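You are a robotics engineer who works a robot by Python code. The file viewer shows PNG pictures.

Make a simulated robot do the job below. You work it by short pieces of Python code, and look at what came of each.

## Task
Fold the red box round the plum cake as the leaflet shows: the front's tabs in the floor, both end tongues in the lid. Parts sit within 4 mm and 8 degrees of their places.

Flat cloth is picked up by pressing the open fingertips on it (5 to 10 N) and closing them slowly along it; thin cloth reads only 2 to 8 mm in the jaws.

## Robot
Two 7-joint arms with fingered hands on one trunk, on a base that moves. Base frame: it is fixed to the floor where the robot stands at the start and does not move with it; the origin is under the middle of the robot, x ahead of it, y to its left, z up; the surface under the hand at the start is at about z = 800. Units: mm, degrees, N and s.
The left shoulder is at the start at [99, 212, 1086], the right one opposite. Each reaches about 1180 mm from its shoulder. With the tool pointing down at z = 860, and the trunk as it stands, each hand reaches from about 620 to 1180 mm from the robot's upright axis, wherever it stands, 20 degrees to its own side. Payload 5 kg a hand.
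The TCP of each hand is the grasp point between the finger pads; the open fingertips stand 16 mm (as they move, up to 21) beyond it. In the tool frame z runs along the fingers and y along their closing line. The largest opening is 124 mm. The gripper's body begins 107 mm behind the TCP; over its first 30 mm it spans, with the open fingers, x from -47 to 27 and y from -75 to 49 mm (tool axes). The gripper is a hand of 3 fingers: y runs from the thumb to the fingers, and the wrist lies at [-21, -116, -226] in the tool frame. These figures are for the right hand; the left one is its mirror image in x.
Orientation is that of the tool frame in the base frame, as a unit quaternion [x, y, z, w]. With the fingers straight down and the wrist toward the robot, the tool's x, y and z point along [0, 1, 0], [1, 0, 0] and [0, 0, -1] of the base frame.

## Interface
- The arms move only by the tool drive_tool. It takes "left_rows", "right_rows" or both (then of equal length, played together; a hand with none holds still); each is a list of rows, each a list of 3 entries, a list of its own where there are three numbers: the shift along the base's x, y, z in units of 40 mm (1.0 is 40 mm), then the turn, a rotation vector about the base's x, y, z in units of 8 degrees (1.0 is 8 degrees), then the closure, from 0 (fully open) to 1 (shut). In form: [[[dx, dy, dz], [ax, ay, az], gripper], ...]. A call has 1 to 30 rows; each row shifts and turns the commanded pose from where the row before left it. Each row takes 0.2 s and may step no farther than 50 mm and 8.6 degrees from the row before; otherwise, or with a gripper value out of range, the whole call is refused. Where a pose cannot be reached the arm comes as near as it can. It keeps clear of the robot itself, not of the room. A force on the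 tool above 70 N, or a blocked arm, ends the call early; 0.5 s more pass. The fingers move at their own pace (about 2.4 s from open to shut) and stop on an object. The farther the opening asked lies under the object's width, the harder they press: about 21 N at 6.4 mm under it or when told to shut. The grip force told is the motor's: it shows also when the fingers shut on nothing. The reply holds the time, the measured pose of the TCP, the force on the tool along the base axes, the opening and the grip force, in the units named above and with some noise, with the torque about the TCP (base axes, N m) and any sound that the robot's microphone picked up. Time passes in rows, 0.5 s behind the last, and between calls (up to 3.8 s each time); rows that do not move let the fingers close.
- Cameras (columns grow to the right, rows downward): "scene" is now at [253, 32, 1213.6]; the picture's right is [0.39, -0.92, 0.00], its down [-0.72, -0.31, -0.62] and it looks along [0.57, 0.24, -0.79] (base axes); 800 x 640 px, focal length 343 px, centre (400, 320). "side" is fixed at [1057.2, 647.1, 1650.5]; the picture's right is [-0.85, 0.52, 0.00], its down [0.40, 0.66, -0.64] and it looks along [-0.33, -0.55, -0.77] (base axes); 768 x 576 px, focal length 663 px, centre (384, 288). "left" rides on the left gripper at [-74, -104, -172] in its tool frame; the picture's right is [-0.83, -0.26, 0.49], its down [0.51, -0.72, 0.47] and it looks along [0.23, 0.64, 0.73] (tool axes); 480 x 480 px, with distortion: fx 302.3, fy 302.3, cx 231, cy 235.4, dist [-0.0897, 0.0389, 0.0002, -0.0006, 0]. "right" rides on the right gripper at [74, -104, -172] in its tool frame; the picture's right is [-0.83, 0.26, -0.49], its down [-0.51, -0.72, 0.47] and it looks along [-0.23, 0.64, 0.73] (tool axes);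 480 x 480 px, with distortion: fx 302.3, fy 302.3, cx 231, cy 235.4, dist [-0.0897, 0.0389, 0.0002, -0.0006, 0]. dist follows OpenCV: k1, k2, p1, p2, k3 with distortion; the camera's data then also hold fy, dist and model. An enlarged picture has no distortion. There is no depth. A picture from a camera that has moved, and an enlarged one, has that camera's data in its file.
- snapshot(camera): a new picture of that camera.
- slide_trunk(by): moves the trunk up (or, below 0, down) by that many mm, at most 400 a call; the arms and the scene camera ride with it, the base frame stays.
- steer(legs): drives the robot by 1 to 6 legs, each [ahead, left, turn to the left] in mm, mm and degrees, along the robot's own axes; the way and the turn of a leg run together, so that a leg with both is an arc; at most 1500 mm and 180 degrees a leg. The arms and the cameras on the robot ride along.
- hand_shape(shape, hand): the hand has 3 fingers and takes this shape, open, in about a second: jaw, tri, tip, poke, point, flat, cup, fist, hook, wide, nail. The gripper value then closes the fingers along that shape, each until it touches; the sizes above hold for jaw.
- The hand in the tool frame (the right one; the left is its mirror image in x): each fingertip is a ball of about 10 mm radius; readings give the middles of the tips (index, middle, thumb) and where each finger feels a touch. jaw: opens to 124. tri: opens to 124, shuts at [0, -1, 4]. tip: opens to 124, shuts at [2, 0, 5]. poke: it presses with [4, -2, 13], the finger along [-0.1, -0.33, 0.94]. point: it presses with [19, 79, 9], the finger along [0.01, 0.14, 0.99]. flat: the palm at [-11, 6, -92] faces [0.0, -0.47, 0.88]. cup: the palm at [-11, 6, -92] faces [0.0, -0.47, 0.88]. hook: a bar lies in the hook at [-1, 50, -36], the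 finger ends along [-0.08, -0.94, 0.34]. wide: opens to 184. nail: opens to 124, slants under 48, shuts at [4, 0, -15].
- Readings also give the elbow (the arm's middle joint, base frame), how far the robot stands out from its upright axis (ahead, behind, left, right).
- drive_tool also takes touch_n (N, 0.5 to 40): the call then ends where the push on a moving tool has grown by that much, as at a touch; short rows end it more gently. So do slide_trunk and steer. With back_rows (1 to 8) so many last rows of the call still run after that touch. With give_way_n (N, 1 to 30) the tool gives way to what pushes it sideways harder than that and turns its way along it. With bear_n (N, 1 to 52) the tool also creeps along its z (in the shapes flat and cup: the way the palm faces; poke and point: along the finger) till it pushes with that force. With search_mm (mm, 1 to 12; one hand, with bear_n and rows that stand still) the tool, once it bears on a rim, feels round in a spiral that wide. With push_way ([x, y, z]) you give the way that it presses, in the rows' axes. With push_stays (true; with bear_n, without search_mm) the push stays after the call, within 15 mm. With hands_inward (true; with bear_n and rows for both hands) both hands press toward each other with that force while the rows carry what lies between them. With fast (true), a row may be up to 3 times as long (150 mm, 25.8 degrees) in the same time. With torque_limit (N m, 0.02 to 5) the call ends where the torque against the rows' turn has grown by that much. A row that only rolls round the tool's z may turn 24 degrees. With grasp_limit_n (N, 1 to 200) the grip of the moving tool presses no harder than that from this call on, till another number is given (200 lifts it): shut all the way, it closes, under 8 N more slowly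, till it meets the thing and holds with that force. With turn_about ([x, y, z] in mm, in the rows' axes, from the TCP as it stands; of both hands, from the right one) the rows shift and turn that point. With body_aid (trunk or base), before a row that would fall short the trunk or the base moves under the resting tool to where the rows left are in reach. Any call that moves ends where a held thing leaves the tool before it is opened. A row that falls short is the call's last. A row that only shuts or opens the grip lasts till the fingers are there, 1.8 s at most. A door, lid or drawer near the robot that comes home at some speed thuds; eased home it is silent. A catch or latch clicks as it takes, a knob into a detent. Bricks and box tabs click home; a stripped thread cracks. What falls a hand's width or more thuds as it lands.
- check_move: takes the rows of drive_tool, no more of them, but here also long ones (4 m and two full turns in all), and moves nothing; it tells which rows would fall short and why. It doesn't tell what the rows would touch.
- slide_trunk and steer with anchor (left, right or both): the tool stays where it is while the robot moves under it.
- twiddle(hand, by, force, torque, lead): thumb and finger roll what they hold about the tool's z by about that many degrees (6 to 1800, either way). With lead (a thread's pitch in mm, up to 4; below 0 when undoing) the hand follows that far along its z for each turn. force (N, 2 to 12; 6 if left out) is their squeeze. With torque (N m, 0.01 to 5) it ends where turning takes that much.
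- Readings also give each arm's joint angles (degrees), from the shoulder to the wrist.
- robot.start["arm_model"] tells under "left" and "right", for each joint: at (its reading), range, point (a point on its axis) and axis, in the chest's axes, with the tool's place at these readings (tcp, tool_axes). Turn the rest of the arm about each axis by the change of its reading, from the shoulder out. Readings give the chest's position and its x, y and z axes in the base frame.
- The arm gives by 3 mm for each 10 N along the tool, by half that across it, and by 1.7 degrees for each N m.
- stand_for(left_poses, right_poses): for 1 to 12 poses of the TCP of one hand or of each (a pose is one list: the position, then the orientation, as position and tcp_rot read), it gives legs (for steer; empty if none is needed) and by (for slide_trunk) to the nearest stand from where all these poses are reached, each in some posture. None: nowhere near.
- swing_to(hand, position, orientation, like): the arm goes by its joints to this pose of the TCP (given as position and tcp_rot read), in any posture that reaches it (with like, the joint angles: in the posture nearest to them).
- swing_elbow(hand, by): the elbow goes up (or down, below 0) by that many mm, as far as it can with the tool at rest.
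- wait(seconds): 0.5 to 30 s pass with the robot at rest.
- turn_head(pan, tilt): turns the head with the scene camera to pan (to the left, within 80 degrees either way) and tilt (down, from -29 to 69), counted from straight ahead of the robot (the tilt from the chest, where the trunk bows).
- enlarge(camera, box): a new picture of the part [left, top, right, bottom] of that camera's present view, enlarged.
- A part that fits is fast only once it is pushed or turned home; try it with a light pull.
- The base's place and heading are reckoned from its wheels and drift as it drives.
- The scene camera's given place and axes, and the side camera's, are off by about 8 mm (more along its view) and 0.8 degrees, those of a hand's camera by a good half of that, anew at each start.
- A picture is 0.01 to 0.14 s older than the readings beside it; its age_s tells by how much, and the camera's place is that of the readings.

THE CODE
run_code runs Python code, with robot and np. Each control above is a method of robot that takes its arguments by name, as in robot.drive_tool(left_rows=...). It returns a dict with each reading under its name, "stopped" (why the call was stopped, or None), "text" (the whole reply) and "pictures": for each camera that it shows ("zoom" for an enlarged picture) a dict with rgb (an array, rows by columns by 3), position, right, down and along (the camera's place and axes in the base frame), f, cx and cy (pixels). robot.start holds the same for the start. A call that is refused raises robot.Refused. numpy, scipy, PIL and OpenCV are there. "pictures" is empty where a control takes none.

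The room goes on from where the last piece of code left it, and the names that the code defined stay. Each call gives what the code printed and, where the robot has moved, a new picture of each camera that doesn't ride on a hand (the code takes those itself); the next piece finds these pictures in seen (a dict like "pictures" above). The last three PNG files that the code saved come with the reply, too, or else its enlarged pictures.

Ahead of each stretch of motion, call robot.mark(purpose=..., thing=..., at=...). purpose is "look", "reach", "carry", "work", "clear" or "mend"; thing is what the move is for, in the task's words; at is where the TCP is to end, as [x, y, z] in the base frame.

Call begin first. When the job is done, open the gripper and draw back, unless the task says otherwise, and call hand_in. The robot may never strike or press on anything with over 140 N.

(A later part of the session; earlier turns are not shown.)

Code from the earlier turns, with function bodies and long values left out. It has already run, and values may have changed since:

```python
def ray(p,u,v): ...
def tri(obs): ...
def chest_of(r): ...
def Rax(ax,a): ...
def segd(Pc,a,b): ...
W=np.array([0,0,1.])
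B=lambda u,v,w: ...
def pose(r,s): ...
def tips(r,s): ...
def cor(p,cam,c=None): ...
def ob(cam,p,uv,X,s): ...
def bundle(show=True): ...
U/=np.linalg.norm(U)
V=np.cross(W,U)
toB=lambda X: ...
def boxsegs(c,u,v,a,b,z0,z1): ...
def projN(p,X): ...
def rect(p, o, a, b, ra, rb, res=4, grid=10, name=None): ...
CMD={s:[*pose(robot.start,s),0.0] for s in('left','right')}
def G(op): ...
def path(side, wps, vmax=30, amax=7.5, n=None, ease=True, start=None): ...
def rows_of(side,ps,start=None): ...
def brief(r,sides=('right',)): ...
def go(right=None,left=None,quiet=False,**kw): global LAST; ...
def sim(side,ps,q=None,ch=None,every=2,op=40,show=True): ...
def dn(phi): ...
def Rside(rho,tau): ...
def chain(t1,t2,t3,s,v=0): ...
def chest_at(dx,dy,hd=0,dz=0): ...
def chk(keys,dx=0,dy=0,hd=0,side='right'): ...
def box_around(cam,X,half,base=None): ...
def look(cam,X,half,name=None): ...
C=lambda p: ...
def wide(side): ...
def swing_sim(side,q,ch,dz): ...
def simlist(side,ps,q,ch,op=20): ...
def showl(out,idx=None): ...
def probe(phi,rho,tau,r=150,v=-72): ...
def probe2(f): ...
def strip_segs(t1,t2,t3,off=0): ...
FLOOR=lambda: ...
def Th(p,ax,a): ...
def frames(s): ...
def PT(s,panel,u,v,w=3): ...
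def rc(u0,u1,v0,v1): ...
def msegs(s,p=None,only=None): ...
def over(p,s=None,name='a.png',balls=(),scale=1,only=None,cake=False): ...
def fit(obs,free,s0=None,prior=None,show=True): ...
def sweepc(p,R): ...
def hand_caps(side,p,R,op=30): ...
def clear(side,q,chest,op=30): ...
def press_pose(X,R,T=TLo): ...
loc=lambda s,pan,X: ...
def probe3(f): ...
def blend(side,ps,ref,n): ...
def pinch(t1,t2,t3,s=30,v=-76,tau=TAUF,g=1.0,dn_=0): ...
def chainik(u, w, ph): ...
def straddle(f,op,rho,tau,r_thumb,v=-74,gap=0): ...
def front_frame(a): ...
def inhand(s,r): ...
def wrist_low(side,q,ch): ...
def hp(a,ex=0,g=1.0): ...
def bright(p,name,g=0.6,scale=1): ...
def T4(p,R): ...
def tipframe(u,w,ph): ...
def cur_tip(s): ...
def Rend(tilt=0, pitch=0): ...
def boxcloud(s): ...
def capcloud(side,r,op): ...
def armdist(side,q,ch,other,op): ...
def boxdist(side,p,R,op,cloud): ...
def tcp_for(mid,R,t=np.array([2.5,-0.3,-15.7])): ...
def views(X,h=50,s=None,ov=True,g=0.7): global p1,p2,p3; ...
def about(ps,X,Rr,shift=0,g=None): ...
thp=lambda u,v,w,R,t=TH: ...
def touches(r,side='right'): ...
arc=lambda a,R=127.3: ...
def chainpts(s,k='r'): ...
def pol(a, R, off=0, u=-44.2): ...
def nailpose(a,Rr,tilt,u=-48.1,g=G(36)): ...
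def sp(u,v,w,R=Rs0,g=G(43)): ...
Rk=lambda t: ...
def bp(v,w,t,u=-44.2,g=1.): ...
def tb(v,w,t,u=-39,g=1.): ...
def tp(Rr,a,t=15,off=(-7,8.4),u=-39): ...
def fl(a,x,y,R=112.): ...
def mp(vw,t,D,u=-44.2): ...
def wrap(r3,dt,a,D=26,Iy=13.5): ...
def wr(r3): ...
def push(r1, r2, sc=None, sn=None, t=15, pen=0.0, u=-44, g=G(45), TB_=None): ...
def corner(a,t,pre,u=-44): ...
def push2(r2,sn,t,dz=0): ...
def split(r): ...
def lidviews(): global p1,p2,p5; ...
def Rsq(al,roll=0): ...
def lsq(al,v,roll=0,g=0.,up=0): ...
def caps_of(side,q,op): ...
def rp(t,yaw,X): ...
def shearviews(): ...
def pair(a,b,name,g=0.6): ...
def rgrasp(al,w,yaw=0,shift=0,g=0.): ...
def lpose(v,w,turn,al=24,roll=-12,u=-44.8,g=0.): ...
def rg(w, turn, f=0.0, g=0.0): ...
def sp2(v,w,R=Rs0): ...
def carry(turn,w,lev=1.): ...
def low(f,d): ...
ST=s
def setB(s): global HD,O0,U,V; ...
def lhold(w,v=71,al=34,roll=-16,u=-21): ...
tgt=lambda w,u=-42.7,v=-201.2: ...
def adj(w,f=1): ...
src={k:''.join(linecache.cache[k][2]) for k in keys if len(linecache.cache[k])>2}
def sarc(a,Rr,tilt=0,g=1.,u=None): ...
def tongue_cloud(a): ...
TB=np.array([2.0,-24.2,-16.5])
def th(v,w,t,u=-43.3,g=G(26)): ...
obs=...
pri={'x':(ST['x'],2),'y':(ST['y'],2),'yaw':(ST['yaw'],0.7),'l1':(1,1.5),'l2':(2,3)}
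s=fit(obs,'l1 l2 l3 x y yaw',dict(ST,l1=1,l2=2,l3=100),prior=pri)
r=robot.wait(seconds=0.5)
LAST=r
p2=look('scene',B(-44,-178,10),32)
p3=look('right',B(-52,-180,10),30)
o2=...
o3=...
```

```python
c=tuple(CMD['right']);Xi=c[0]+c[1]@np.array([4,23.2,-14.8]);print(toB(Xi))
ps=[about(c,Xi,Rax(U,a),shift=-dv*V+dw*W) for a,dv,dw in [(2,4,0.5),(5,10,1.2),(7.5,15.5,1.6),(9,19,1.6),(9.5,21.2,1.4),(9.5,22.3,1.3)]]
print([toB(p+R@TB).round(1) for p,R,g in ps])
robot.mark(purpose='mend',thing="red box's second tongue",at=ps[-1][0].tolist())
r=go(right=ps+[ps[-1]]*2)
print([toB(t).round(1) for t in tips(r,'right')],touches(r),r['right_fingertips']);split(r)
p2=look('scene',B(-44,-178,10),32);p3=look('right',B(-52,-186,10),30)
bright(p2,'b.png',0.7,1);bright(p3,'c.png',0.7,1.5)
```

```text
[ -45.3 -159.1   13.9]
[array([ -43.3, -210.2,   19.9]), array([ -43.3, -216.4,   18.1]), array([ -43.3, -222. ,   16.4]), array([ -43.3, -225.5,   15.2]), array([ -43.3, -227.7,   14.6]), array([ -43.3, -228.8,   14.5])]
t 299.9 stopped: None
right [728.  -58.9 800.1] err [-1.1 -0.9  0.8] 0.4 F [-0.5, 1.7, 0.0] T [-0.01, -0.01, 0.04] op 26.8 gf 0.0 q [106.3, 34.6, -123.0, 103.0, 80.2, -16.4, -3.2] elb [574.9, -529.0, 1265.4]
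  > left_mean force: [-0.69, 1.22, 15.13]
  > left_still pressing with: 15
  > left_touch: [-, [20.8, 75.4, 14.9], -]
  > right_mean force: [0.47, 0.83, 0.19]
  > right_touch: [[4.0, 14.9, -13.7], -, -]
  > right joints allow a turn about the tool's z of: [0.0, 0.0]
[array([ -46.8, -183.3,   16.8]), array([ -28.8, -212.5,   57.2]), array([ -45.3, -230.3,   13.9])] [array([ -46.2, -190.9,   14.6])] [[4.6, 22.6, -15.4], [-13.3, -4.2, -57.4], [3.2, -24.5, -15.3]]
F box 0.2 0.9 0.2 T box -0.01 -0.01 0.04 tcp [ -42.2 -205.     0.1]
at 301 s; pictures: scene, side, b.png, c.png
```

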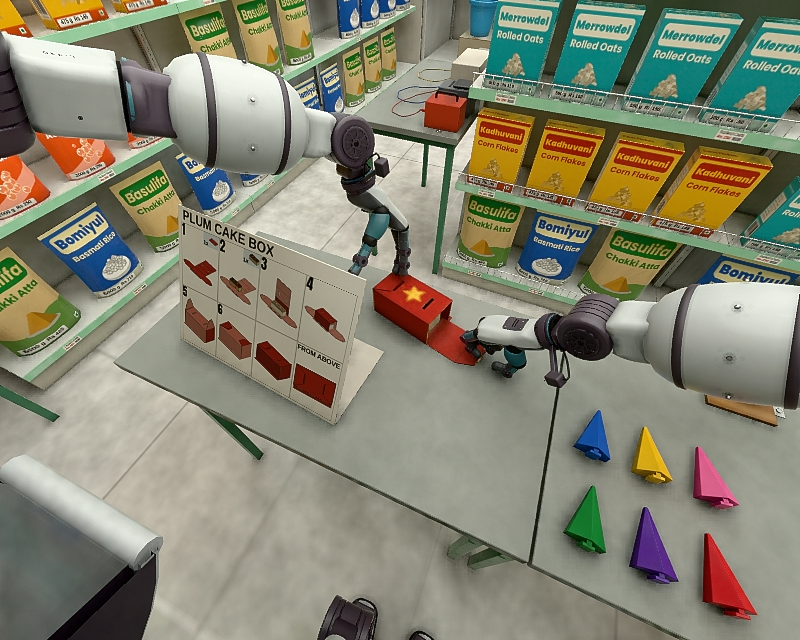

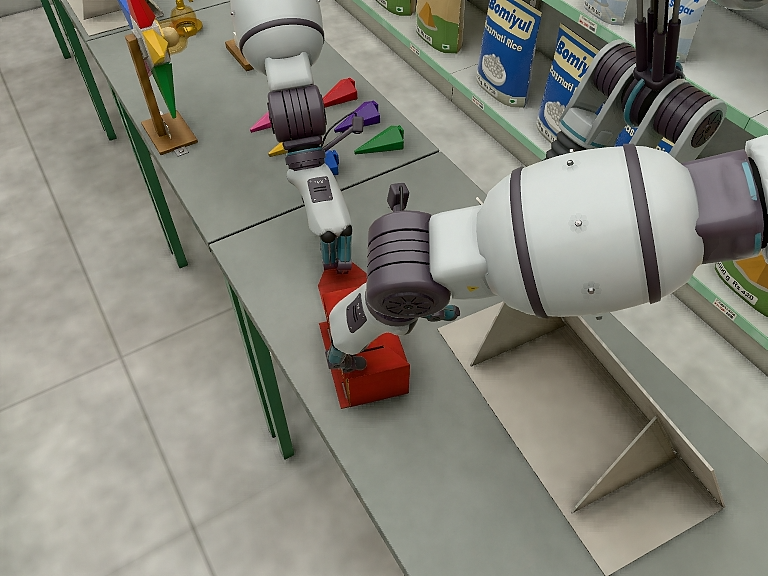

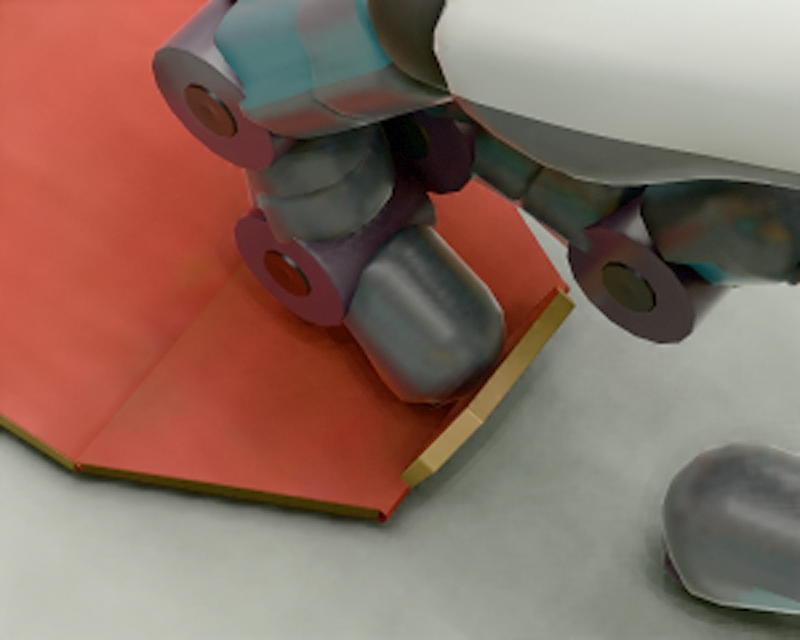

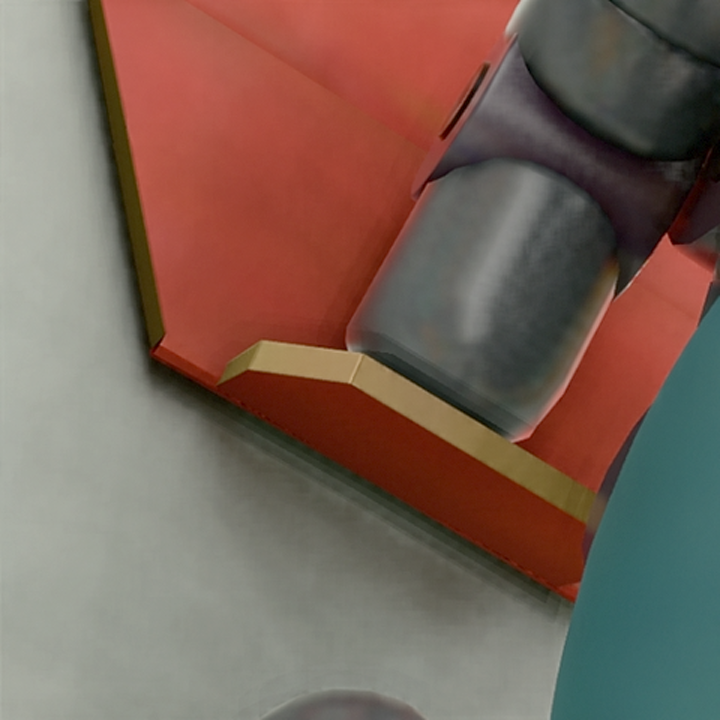

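```python
p,R=pose(LAST,'right')
def onx(pp,u,v,x):
    o,d=ray(C(pp),u,v);o=R.T@(o-p);d=R.T@d;return (o+d*(x-o[0])/d[0]).round(1)
print('mid knuckle',[onx(p2,627,288,x) for x in(-2,-5,-8)])
print('index knuckle',[onx(p2,284,273,x) for x in(12,15)],'index ball',onx(p2,428,332,4.5),'thumb ball',onx(p2,742,522,3))
ch=chest_of(LAST);q=np.array(LAST['right_joint angles']);oth=caps_of('left',np.array(LAST['left_joint angles']),124)
for op,TBx in((26,np.array([3.0,-24.2,-16.])),(36,np.array([2.6,-28.3,-15.9])),(45,np.array([2.3,-32.3,-15.8]))):
    TB_save=TB;TB=TBx
    def th(v,w,t,u=-44,g=G(op)): R=Rend(t);return (B(u,v,w)-R@TB,R,g)
    A=[th(-222,16,5),th(-213,19.5,11),th(-206,22,18),th(-201.5,23,21)]
    PH1=[corner(a,t,pre) for a,t,pre in [(12,21,1.6),(14,21,2.6),(18,21,2.8),(24,21,2.8),(32,21,2.8),(41,20.5,2.8),(50,20,2.6),(59,19,2.4),(68,18,2.2),(76,17,2),(83,16,1.8),(88,15.5,1.5)]]
    PH2=[push(90,r2,sn=s_,t=t,g=G(op)) for r2,s_,t in [(6,28.7,15),(14,28.2,14),(23,27.7,13),(33,27.2,11.5),(43,27,10),(51,27,8.5),(57,27,7.5),(60,27,7),(70,27,6.5),(80,27,6),(90,27,6)]]
    out=simlist('right',A+PH1+PH2,q,ch,op)
    print(op,robot.check_move(right_rows=rows_of('right',A+PH1+PH2))['text'][:300]);showl(out,[3,15,20,26]);print([armdist('right',out[i][0],ch,oth,op) for i in (20,23,26)])
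    TB=TB_save
```

```text
mid knuckle [array([ -2. ,   4.7, -40.5]), array([ -5. ,   5.1, -36.2]), array([ -8. ,   5.6, -31.8])]
index knuckle [array([ 12. ,  43.9, -18.7]), array([ 15. ,  43.2, -23.3])] index ball [  4.5  24.5 -15.1] thumb ball [  3.  -23.2 -17. ]
26 every row is in reach
right fingertips at the last pose, as now bent (base frame): [[777.0, 124.0, 892.0], [784.0, 88.0, 931.0], [765.0, 79.0, 888.0]]
    3 e0.0 [  90   42 -105  102  101  -11  -36] [ 519 -572 1172] (33, 'thumb1')
    15 e0.0 [ 102   30 -108  101   79  -18    0] [ 592 -487 1243] (125, 'thumb1')
    20 e0.0 [ 104   25 -108   97   80  -23    2] [ 609 -449 1252] (122, 'thumb1')
    26 e0.0 [ 104   21 -109   94   81  -26    3] [ 618 -423 1250] (106, 'thumb1')
[(41, 'fing1', 'fing1'), (32, 'fing1', 'fing2'), (21, 'fing1', 'fing2')]
36 every row is in reach
right fingertips at the last pose, as now bent (base frame): [[777.0, 128.0, 893.0], [785.0, 92.0, 932.0], [765.0, 83.0, 889.0]]
    3 e0.0 [  91   41 -105  102  101  -10  -35] [ 522 -569 1175] (34, 'thumb1')
    15 e0.0 [ 102   29 -107  100   79  -18    1] [ 593 -484 1242] (125, 'thumb1')
    20 e0.0 [ 104   24 -108   97   80  -23    3] [ 610 -446 1251] (123, 'thumb1')
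    26 e0.0 [ 104   21 -109   94   80  -26    3] [ 619 -420 1249] (106, 'thumb1')
[(36, 'fing1', 'fing1'), (27, 'fing1', 'fing2'), (16, 'fing1', 'fing2')]
45 every row is in reach
right fingertips at the last pose, as now bent (base frame): [[778.0, 132.0, 893.0], [786.0, 96.0, 932.0], [766.0, 87.0, 889.0]]
    3 e0.0 [  91   41 -106  102  100  -10  -34] [ 526 -566 1177] (35, 'thumb1')
    15 e0.0 [ 102   29 -107  100   78  -18    1] [ 594 -481 1242] (126, 'thumb1')
    20 e0.0 [ 104   24 -108   97   80  -24    3] [ 612 -442 1250] (123, 'thumb1')
    26 e0.0 [ 104   21 -109   93   80  -26    3] [ 620 -417 1248] (106, 'thumb1')
[(31, 'fing1', 'fing1'), (22, 'fing1', 'fing2'), (12, 'fing1', 'fing2')]
at 301 s; pictures: scene, side
```

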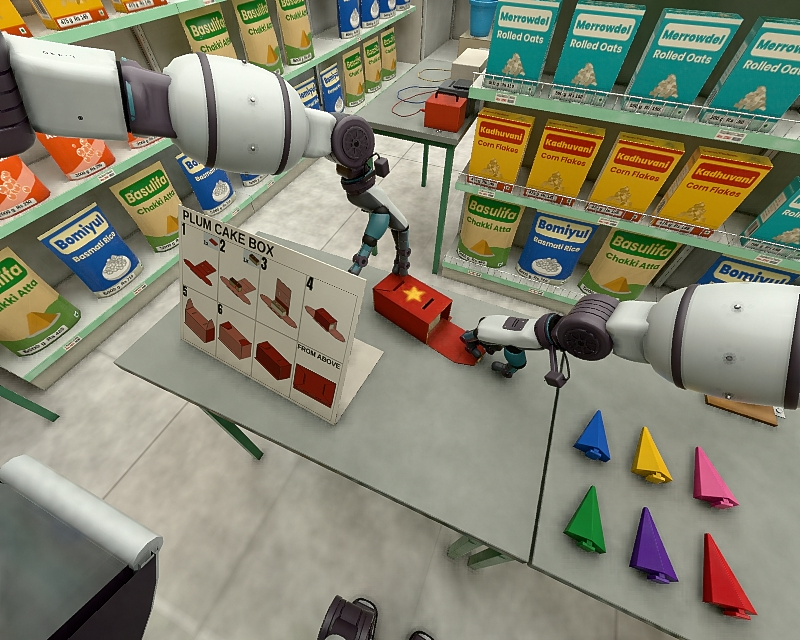

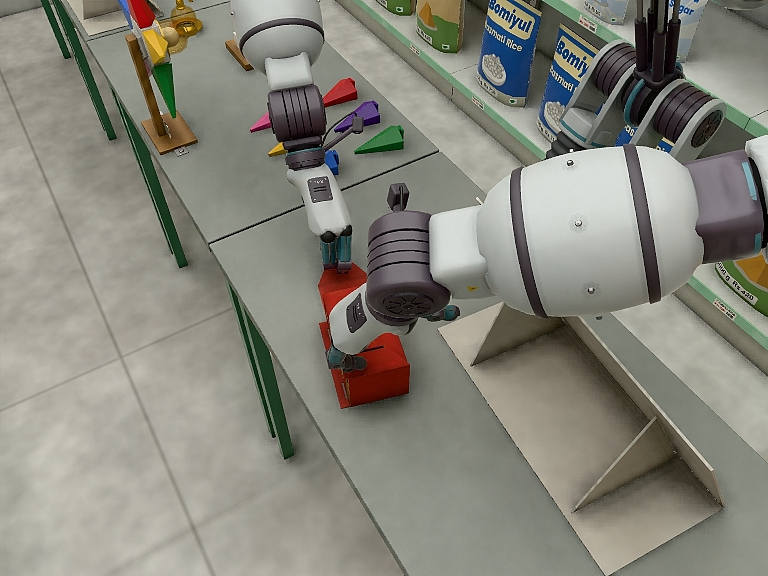

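```python
OP=38;TB=np.array([2.6,-29.2,-15.9])
def th(v,w,t,u=-43.5,g=None): R=Rend(t);return (B(u,v,w)-R@TB,R,G(OP) if g is None else g)
ps=path('right',[th(-223,16,6),th(-214,19,12),th(-208,21,18),th(-205,22,21)],n=6)
robot.mark(purpose='reach',thing="red box's second end flap",at=ps[-1][0].tolist())
r=go(right=ps+[ps[-1]])
print([toB(t).round(1) for t in tips(r,'right')],touches(r),r['right_fingertips']);split(r)
p1=look('side',B(-44,-170,20),50);p2=look('scene',B(-48,-172,22),36);p3=look('right',B(-55,-180,24),34)
bright(p1,'a.png',0.7,1);bright(p2,'b.png',0.7,1);bright(p3,'c.png',0.7,1.5)
```

```text
t 303.9 stopped: None
right [735.9 -27.4 817.8] err [-2.4  0.2  0.2] 0.4 F [0.9, 0.2, -0.5] T [-0.01, 0.0, -0.01] op 37.8 gf 0.1 q [90.6, 41.5, -105.4, 102.4, 100.4, -10.2, -35.5] elb [522.7, -574.3, 1175.5]
  > left_still pressing with: 15
  > left_touch: [-, [21.4, 74.8, 15.2], -]
  > right joints allow a turn about the tool's z of: [0.0, -180.0]
[array([ -47.9, -150.8,   41.3]), array([ -30.1, -197. ,   69.9]), array([ -46.5, -206.1,   22.1])] None [[4.4, 28.7, -14.1], [-13.3, -4.2, -57.4], [3.3, -29.8, -16.1]]
F box 0.8 0.4 -0.5 T box -0.01 -0.0 -0.01 tcp [ -43.3 -172.5   17.8]
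at 306 s; pictures: scene, side, a.png, b.png, c.png
```

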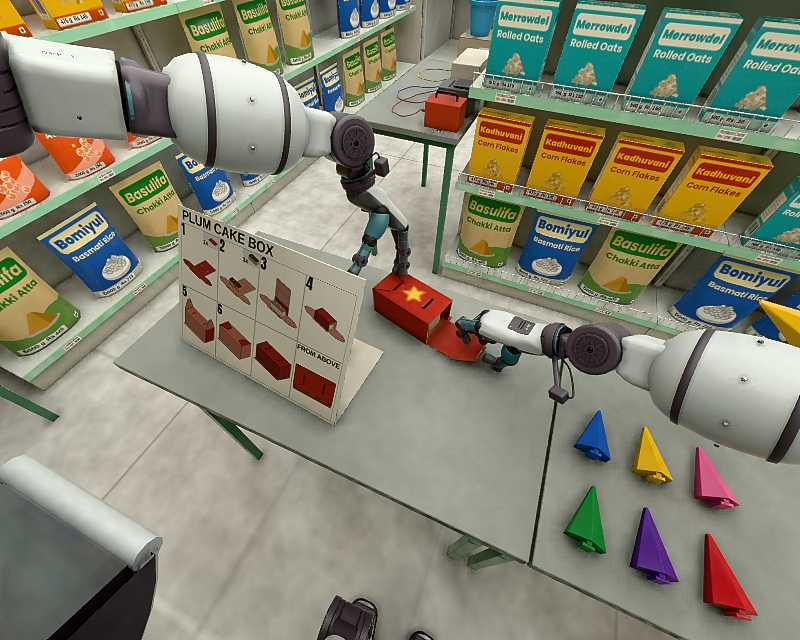

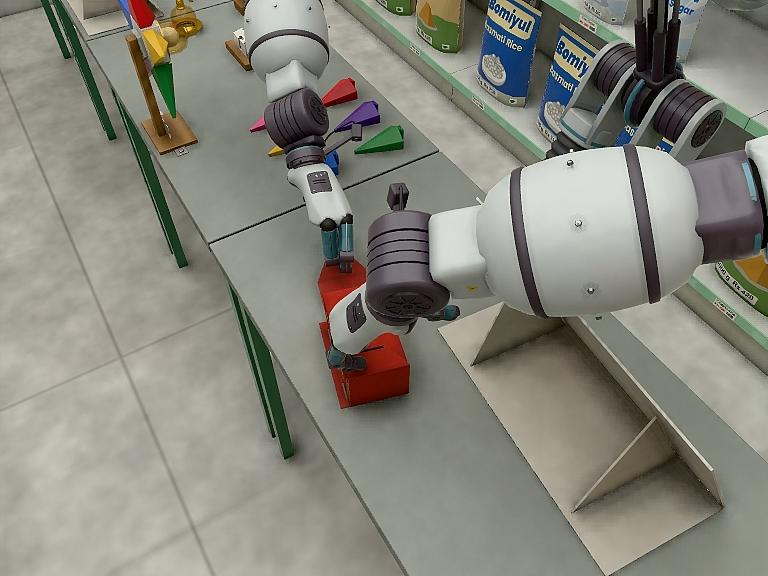

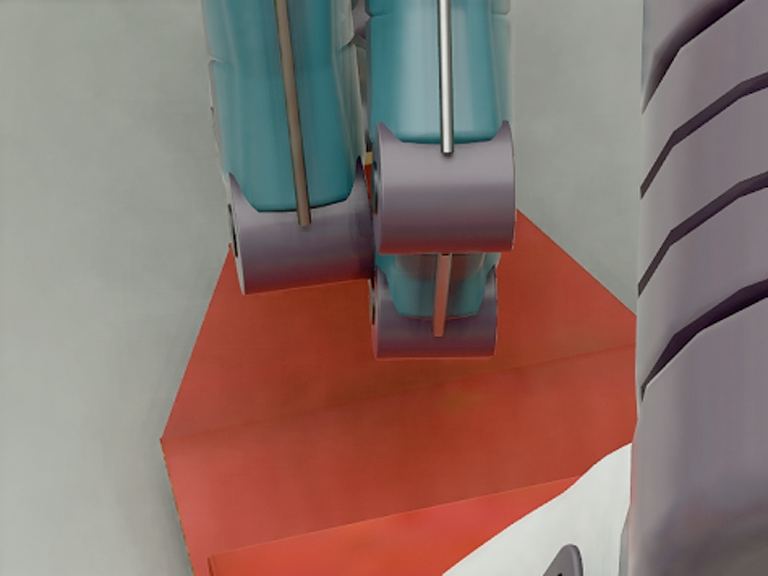

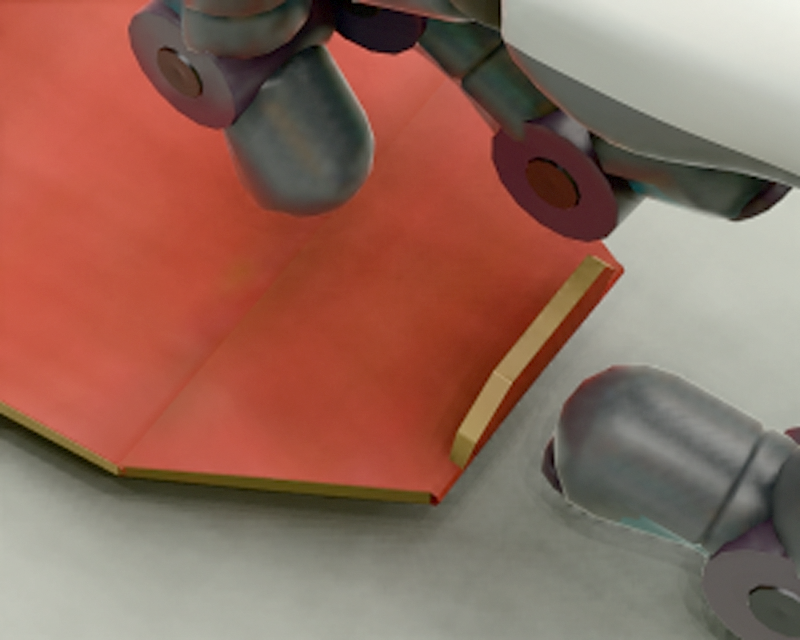

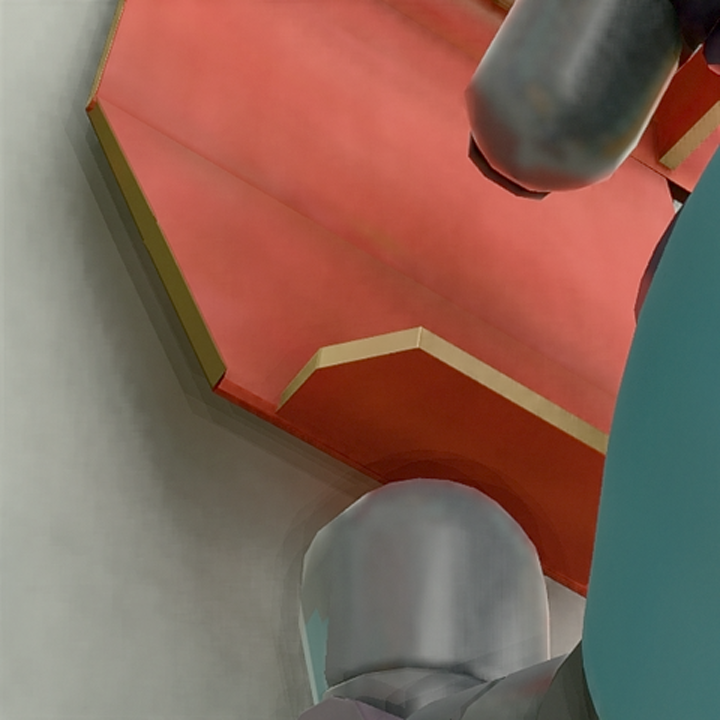

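```python
o1=[(p1,(162,439),'endl',(-88.2,155,3))]
o2=[(p2,(119,465),'endl',(0,155,3)),(p2,(120,476),'endl',(0,155,0)),(p2,(432,493),'flapl',(-20.5,192,3)),(p2,(436,505),'flapl',(-20.5,192,0)),(p2,(496,372),'tonguel',(-32.2,207.3,3)),(p2,(513,381),'tonguel',(-32.2,207.3,0)),(p2,(459,431),'tonguel',(-26,199,3)),(p2,(476,440),'tonguel',(-26,199,0)),(p2,(594,256),'tonguel',(-56.2,207.3,3)),(p2,(610,265),'tonguel',(-56.2,207.3,0)),(p2,(622,267),'flapl',(-68,192,3))]
o3=[(p3,(97/1.5,97/1.5),'endl',(0,155,3)),(p3,(87/1.5,110/1.5),'endl',(0,155,0)),(p3,(226/1.5,372/1.5),'flapl',(-20.5,192,3)),(p3,(214/1.5,389/1.5),'flapl',(-20.5,192,0)),(p3,(421/1.5,327/1.5),'tonguel',(-32.2,207.3,3)),(p3,(420/1.5,347/1.5),'tonguel',(-32.2,207.3,0)),(p3,(320/1.5,348/1.5),'tonguel',(-26,199,3)),(p3,(317/1.5,368/1.5),'tonguel',(-26,199,0))]
pri={'x':(741,1.5),'y':(152.3,1.5),'yaw':(ST['yaw'],0.5)}
for o in (o1+o2+o3,o2,o3):
    s=fit(o,'l1 l2 l3 x y yaw',dict(ST,l1=7,l2=2,l3=90),prior=pri);print(toB(PT(s,'tonguel',-44.2,192,1.5)).round(1),toB(PT(s,'endl',-44.2,80,1.5)).round(1))
print('thumb',toB(tri([(C(p2),626,436),(C(p3),426/1.5,600/1.5)])[0]),'corner',toB(tri([(C(p2),432,493),(C(p3),226/1.5,372/1.5)])[0]),'cmd',toB(CMD['right'][0]+CMD['right'][1]@TB))
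```

```text
{'l1': 9.4, 'l2': 0.9, 'l3': 79.9, 'x': 743.1, 'y': 152.3, 'yaw': 163.4} res [-4, -3, -3, -2, -4, 1, 5, -5, 0, -3, -1, -3, 2, 1, 0, 2, 2, 6, -3, -3, 0, 0, 1, -7, -4, -4, -7, 2, 3, -3, 0, 2, 0, -1, -1, 0, -3, 2, -4, 2, 1, 0, -1]
[ -43.7 -188.6   20.4] [-42.7 -78.3   1.5]
{'l1': 6.6, 'l2': 3.9, 'l3': 80.2, 'x': 746.1, 'y': 152.6, 'yaw': 163.2} res [-1, -1, -2, 1, 5, -4, 1, -3, -1, -1, 1, 2, 0, 4, 2, 7, -4, 0, -1, 3, 2, -5, 3, 0, -1]
[ -41.5 -188.2   16.8] [-40.2 -77.3   1.5]
{'l1': 8.8, 'l2': 0.7, 'l3': 81.7, 'x': 744.7, 'y': 154.0, 'yaw': 163.3} res [0, -4, -2, 1, 5, -3, 2, 1, 1, -1, 0, -1, -2, 2, -2, 2, 2, 1, -1]
[ -42.9 -186.9   19. ] [-41.8 -76.2   1.5]
thumb [ -44.7 -203.5   22.4] corner [ -67.6 -187.8   20.7] cmd [ -43.5 -205.    22. ]
at 306 s; pictures: none, as the robot has not moved
```

```python
ps=[th(v,w,21) for v,w in [(-205,26),(-204.7,32),(-203.8,36.3),(-202.3,37.7),(-200.6,37.8),(-199.3,37.7)]]
robot.mark(purpose='mend',thing="red box's second tongue",at=ps[-1][0].tolist())
r=go(right=ps+[ps[-1]])
print([toB(t).round(1) for t in tips(r,'right')],touches(r),r['right_fingertips']);split(r)
p1=look('side',B(-44,-170,20),50);p2=look('scene',B(-48,-172,22),36);p3=look('right',B(-55,-180,24),34)
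bright(p1,'a.png',0.7,1);bright(p2,'b.png',0.7,1);bright(p3,'c.png',0.7,1.5)
```

```text
t 308.6 stopped: None
right [737.1 -23.2 833.6] err [-2.8 -1.1  0.3] 0.4 F [-0.7, -0.4, -0.3] T [-0.01, 0.0, 0.01] op 37.8 gf 0.1 q [92.8, 41.4, -106.6, 103.5, 98.3, -10.0, -31.7] elb [527.0, -567.5, 1185.1]
  > left_still pressing with: 15
  > left_touch: [-, [20.7, 74.7, 16.1], -]
  > right joints allow a turn about the tool's z of: [0.0, -180.0]
[array([ -47.9, -146.5,   57.1]), array([ -30.1, -192.7,   85.7]), array([ -46.5, -201.8,   37.9])] None [[4.4, 28.7, -14.1], [-13.3, -4.2, -57.4], [3.3, -29.8, -16.1]]
F box -0.6 -0.6 -0.3 T box -0.01 -0.0 0.01 tcp [ -43.3 -168.1   33.6]
at 309 s; pictures: scene, side, a.png, b.png, c.png
```

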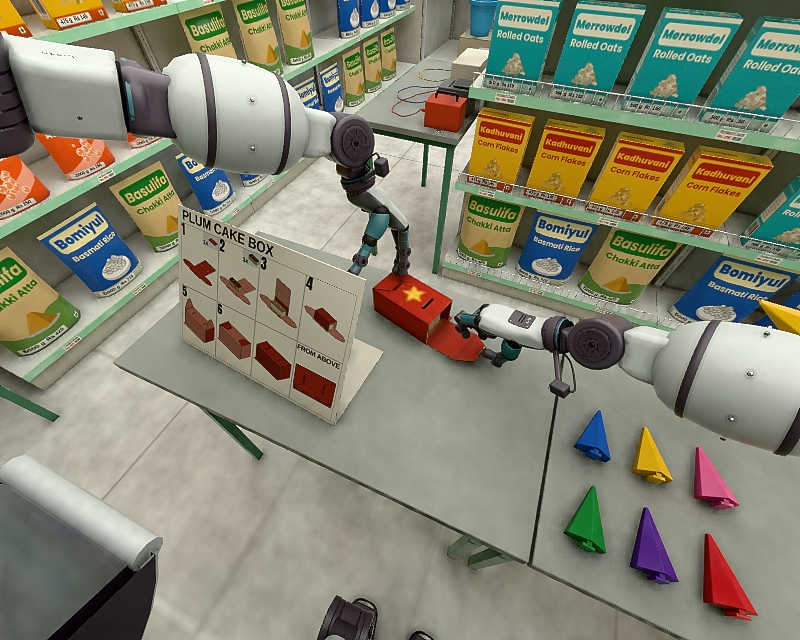

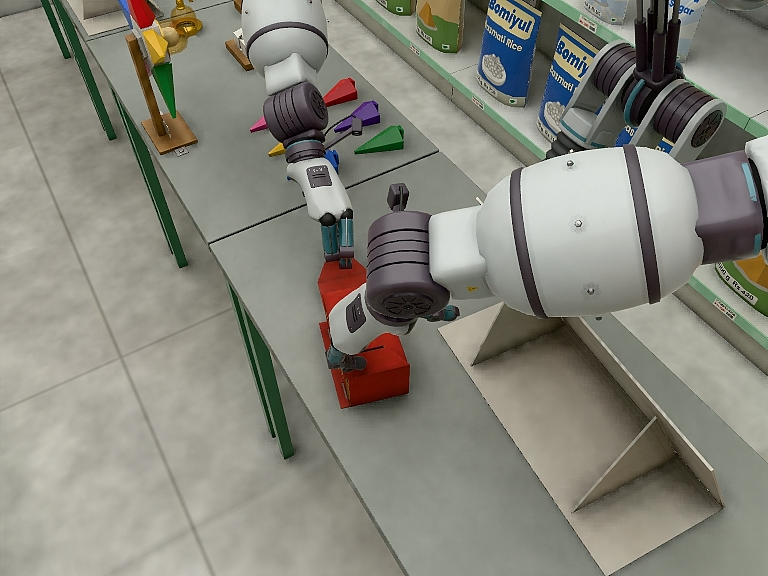

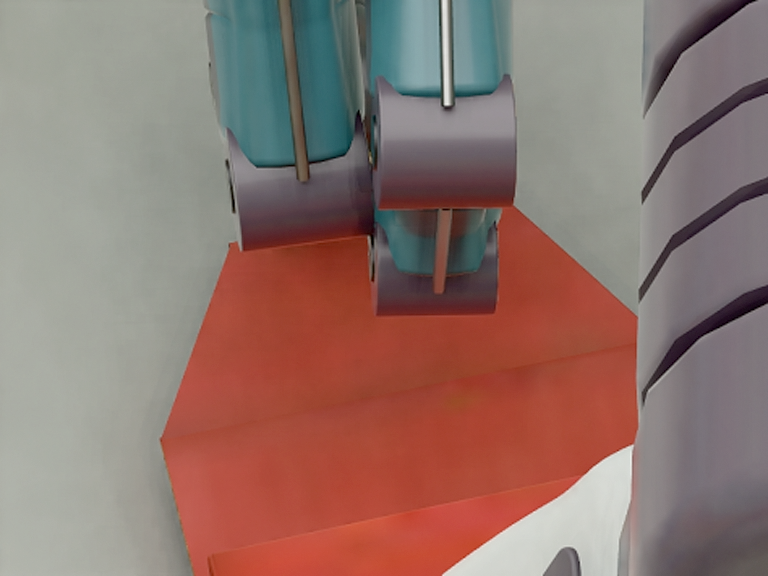

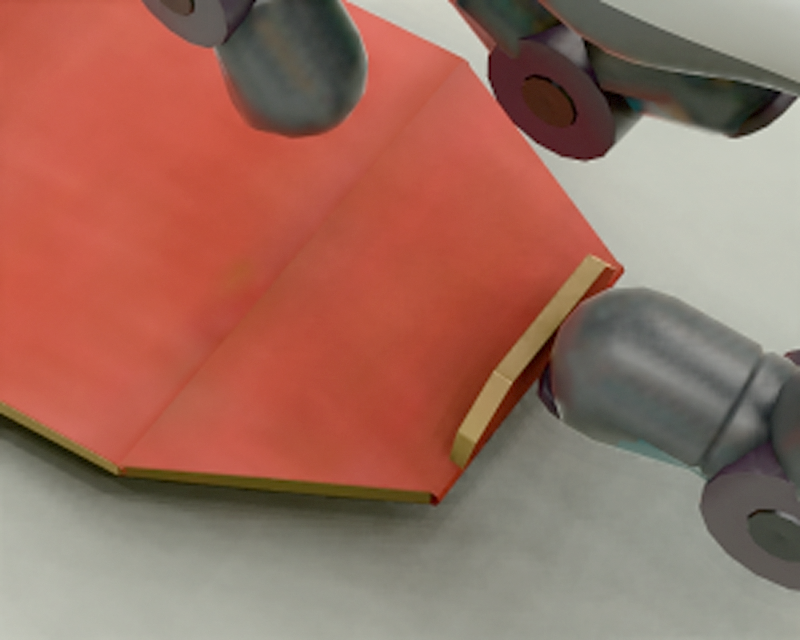

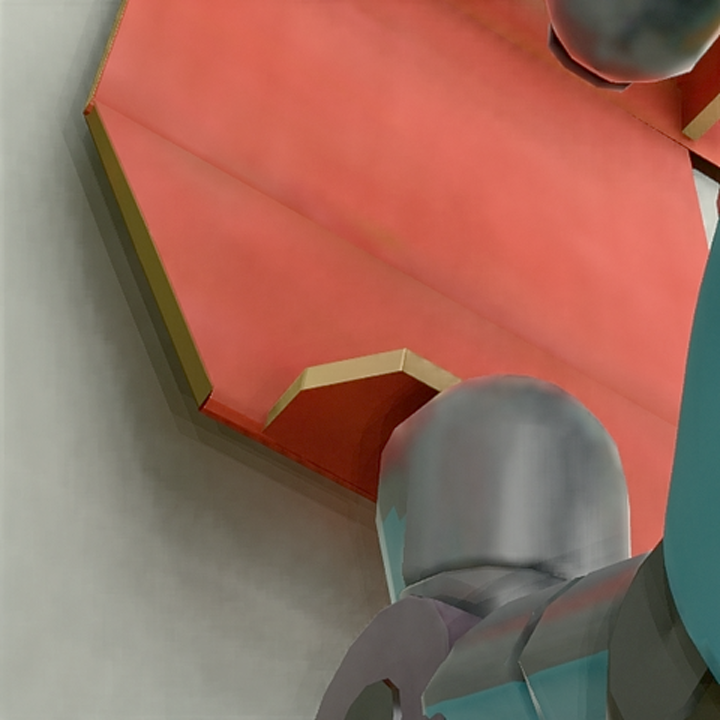

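```python
Tc=toB(tri([(C(p2),625,360),(C(p3),507/1.5,498/1.5)])[0]);Tt=toB(tri([(C(p2),513,381),(C(p3),402/1.5,372/1.5)])[0]);Tf=toB(tri([(C(p2),432,493),(C(p3),213/1.5,390/1.5)])[0])
print('thumb',Tc,'tongue tip outer corner',Tt,'flap corner',Tf)
def onu(pp,u,v,uu):
    o,d=ray(C(pp),u,v);o=toB(o);d=np.array([d@U,d@V,d@W]);return (o+d*(uu-o[0])/d[0]).round(1)
for uu in(-47,-50,-53): print('nail',onu(p2,539,392,uu),onu(p2,553,417,uu))
print('ball',onu(p2,625,360,-45),onu(p2,625,360,-47),'tip',onu(p2,513,381,Tt[0]))
```

```text
thumb [ -43.7 -199.4   35.2] tongue tip outer corner [ -54.8 -189.4   33.3] flap corner [ -67.  -187.7   18.9]
nail [ -47.  -191.1   23.7] [ -47.  -194.1   20.4]
nail [ -50.  -191.9   28.2] [ -50.  -194.8   24.9]
nail [ -53.  -192.7   32.6] [ -53.  -195.6   29.4]
ball [ -45.  -199.8   37.9] [ -47.  -200.3   40.8] tip [ -54.8 -189.5   34.2]
at 309 s; pictures: none, as the robot has not moved
```

```python
ps=[th(v,w,21) for v,w in [(-198,37.5),(-196.4,37.2),(-195.1,37)]]
robot.mark(purpose='mend',thing="red box's second tongue",at=ps[-1][0].tolist())
r=go(right=ps+[ps[-1]])
print([toB(t).round(1) for t in tips(r,'right')],touches(r),r['right_fingertips']);split(r)
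p2=look('scene',B(-48,-172,22),36);p3=look('right',B(-55,-180,24),34)
bright(p2,'b.png',0.7,1);bright(p3,'c.png',0.7,1.5)
```

```text
t 309.4 stopped: None
right [740.4 -19.4 832.8] err [-0.7 -1.3  0.2] 0.4 F [-0.3, 0.3, -0.4] T [-0.02, -0.02, 0.02] op 37.8 gf 0.0 q [93.3, 40.7, -107.2, 103.1, 98.1, -9.6, -31.1] elb [529.7, -566.4, 1188.4]
  > left_still pressing with: 15
  > left_touch: [-, [20.6, 74.2, 15.2], -]
  > right joints allow a turn about the tool's z of: [0.0, 0.0]
[array([ -45.8, -141.9,   56.3]), array([ -28. , -188.1,   84.9]), array([ -44.3, -197.2,   37.1])] None [[4.4, 28.7, -14.1], [-13.3, -4.2, -57.4], [3.3, -29.8, -16.1]]
F box -0.4 0.2 -0.4 T box -0.01 -0.02 0.02 tcp [ -41.2 -163.6   32.8]
at 310 s; pictures: scene, side, b.png, c.png
```

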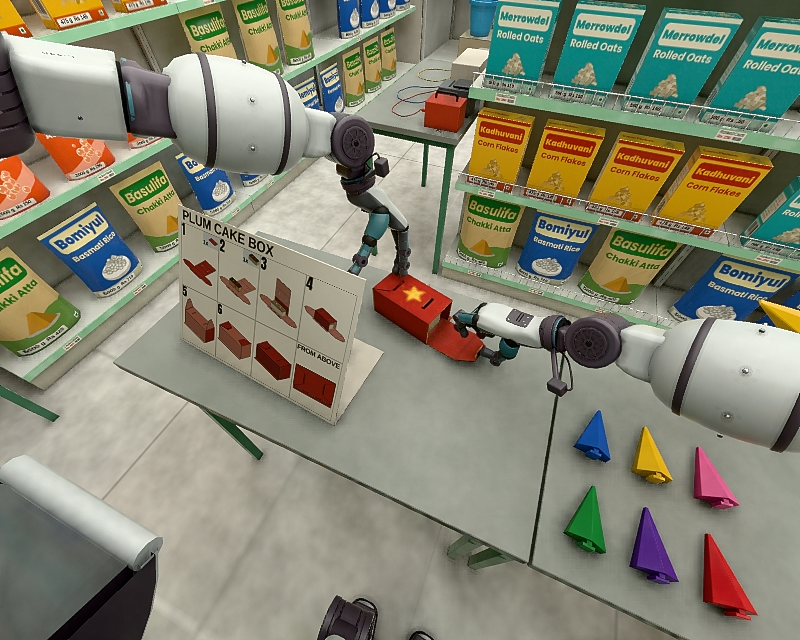

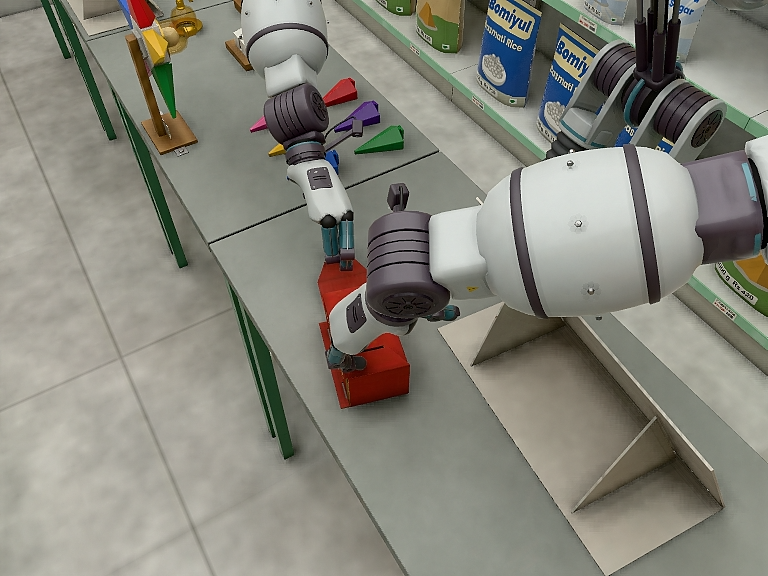

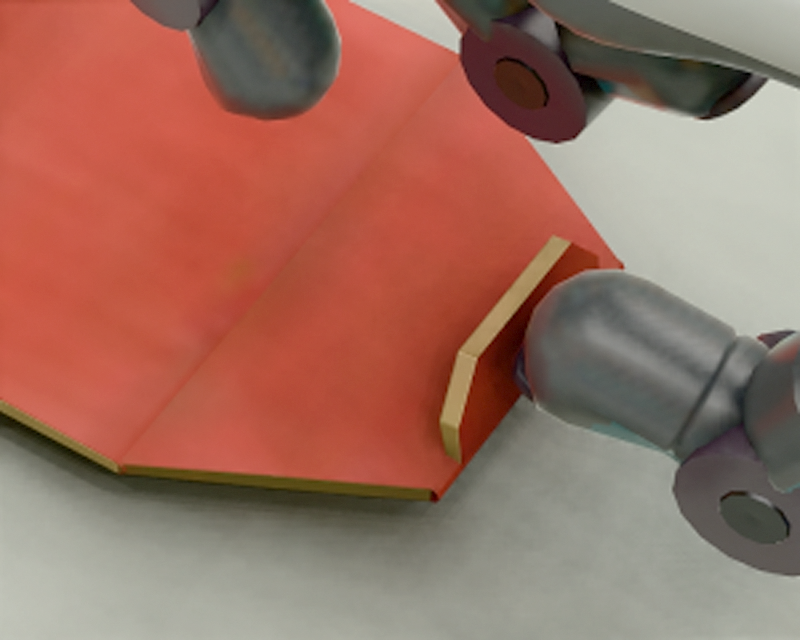

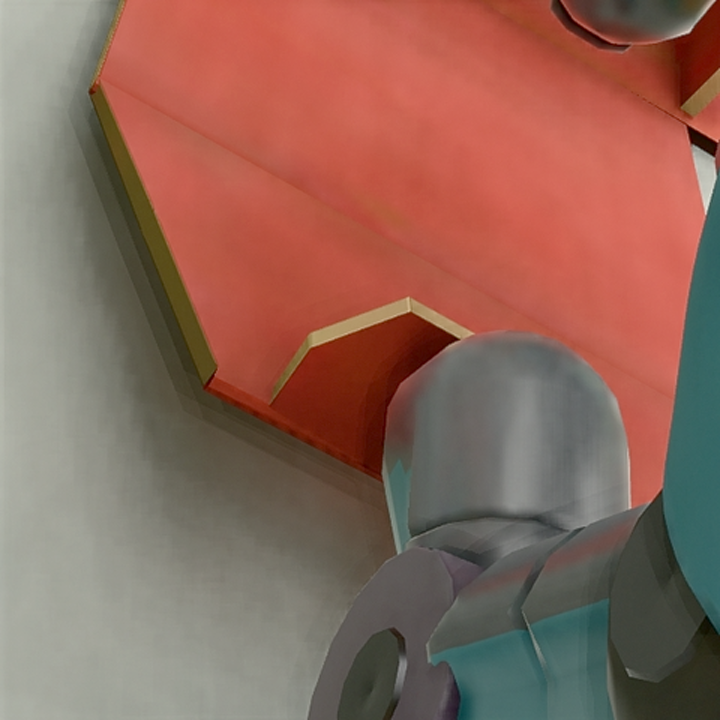

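```python
oo=[(p2,(119,464),'endl',(0,155,3)),(p2,(432,490),'flapl',(-20.5,192,3)),(p2,(436,502),'flapl',(-20.5,192,0)),(p2,(459,351),'tonguel',(-32.2,207.3,3)),(p2,(475,358),'tonguel',(-32.2,207.3,0)),(p2,(554,236),'tonguel',(-56.2,207.3,3)),(p2,(571,242),'tonguel',(-56.2,207.3,0)),(p2,(622,265),'flapl',(-68,192,3)),
(p3,(100/1.5,80/1.5),'endl',(0,155,3)),(p3,(217/1.5,371/1.5),'flapl',(-20.5,192,3)),(p3,(205/1.5,388/1.5),'flapl',(-20.5,192,0)),(p3,(409/1.5,297/1.5),'tonguel',(-32.2,207.3,3)),(p3,(410/1.5,312/1.5),'tonguel',(-32.2,207.3,0))]
s=fit(oo,'l1 l2 l3 x y yaw',dict(ST,l1=9,l2=1,l3=100),prior=pri)
ps=[th(v,w,21) for v,w in [(-197.5,36),(-201,32.5),(-203,27),(-203.2,21.5),(-203,19)]]
robot.mark(purpose='reach',thing="red box's second end flap",at=ps[-1][0].tolist())
r=go(right=ps+[ps[-1]])
print([toB(t).round(1) for t in tips(r,'right')],touches(r),r['right_fingertips']);split(r)
p2=look('scene',B(-48,-172,22),36);p3=look('right',B(-55,-180,24),34)
bright(p2,'b.png',0.7,1);bright(p3,'c.png',0.7,1.5)
```

```text
{'l1': 9.2, 'l2': 1.9, 'l3': 101.3, 'x': 743.9, 'y': 152.1, 'yaw': 163.0} res [-4, 1, 4, -2, -1, 0, -3, 3, 0, 2, -2, 3, 0, 3, 2, -4, -2, -2, 6, -2, 2, 2, 1, 1, 3, 0, 2, 0, -2]
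t 311.6 stopped: None
right [736.7 -25.8 816.8] err [-2.2 -0.1  2.2] 0.4 F [0.1, -0.3, -0.6] T [0.0, -0.02, 0.02] op 37.8 gf 0.0 q [89.7, 41.5, -104.5, 102.1, 100.3, -10.7, -36.0] elb [519.5, -569.8, 1168.1]
  > left_still pressing with: 15
  > left_touch: [-, [21.1, 75.6, 16.1], -]
  > right joints allow a turn about the tool's z of: [0.0, -170.0]
[array([ -47.6, -149.1,   40.3]), array([ -29.7, -195.3,   68.9]), array([ -46.1, -204.4,   21.1])] None [[4.4, 28.7, -14.1], [-13.3, -4.2, -57.4], [3.3, -29.8, -16.1]]
F box 0.2 -0.3 -0.6 T box 0.01 -0.02 0.02 tcp [ -43.  -170.8   16.8]
at 312 s; pictures: scene, side, b.png, c.png
```

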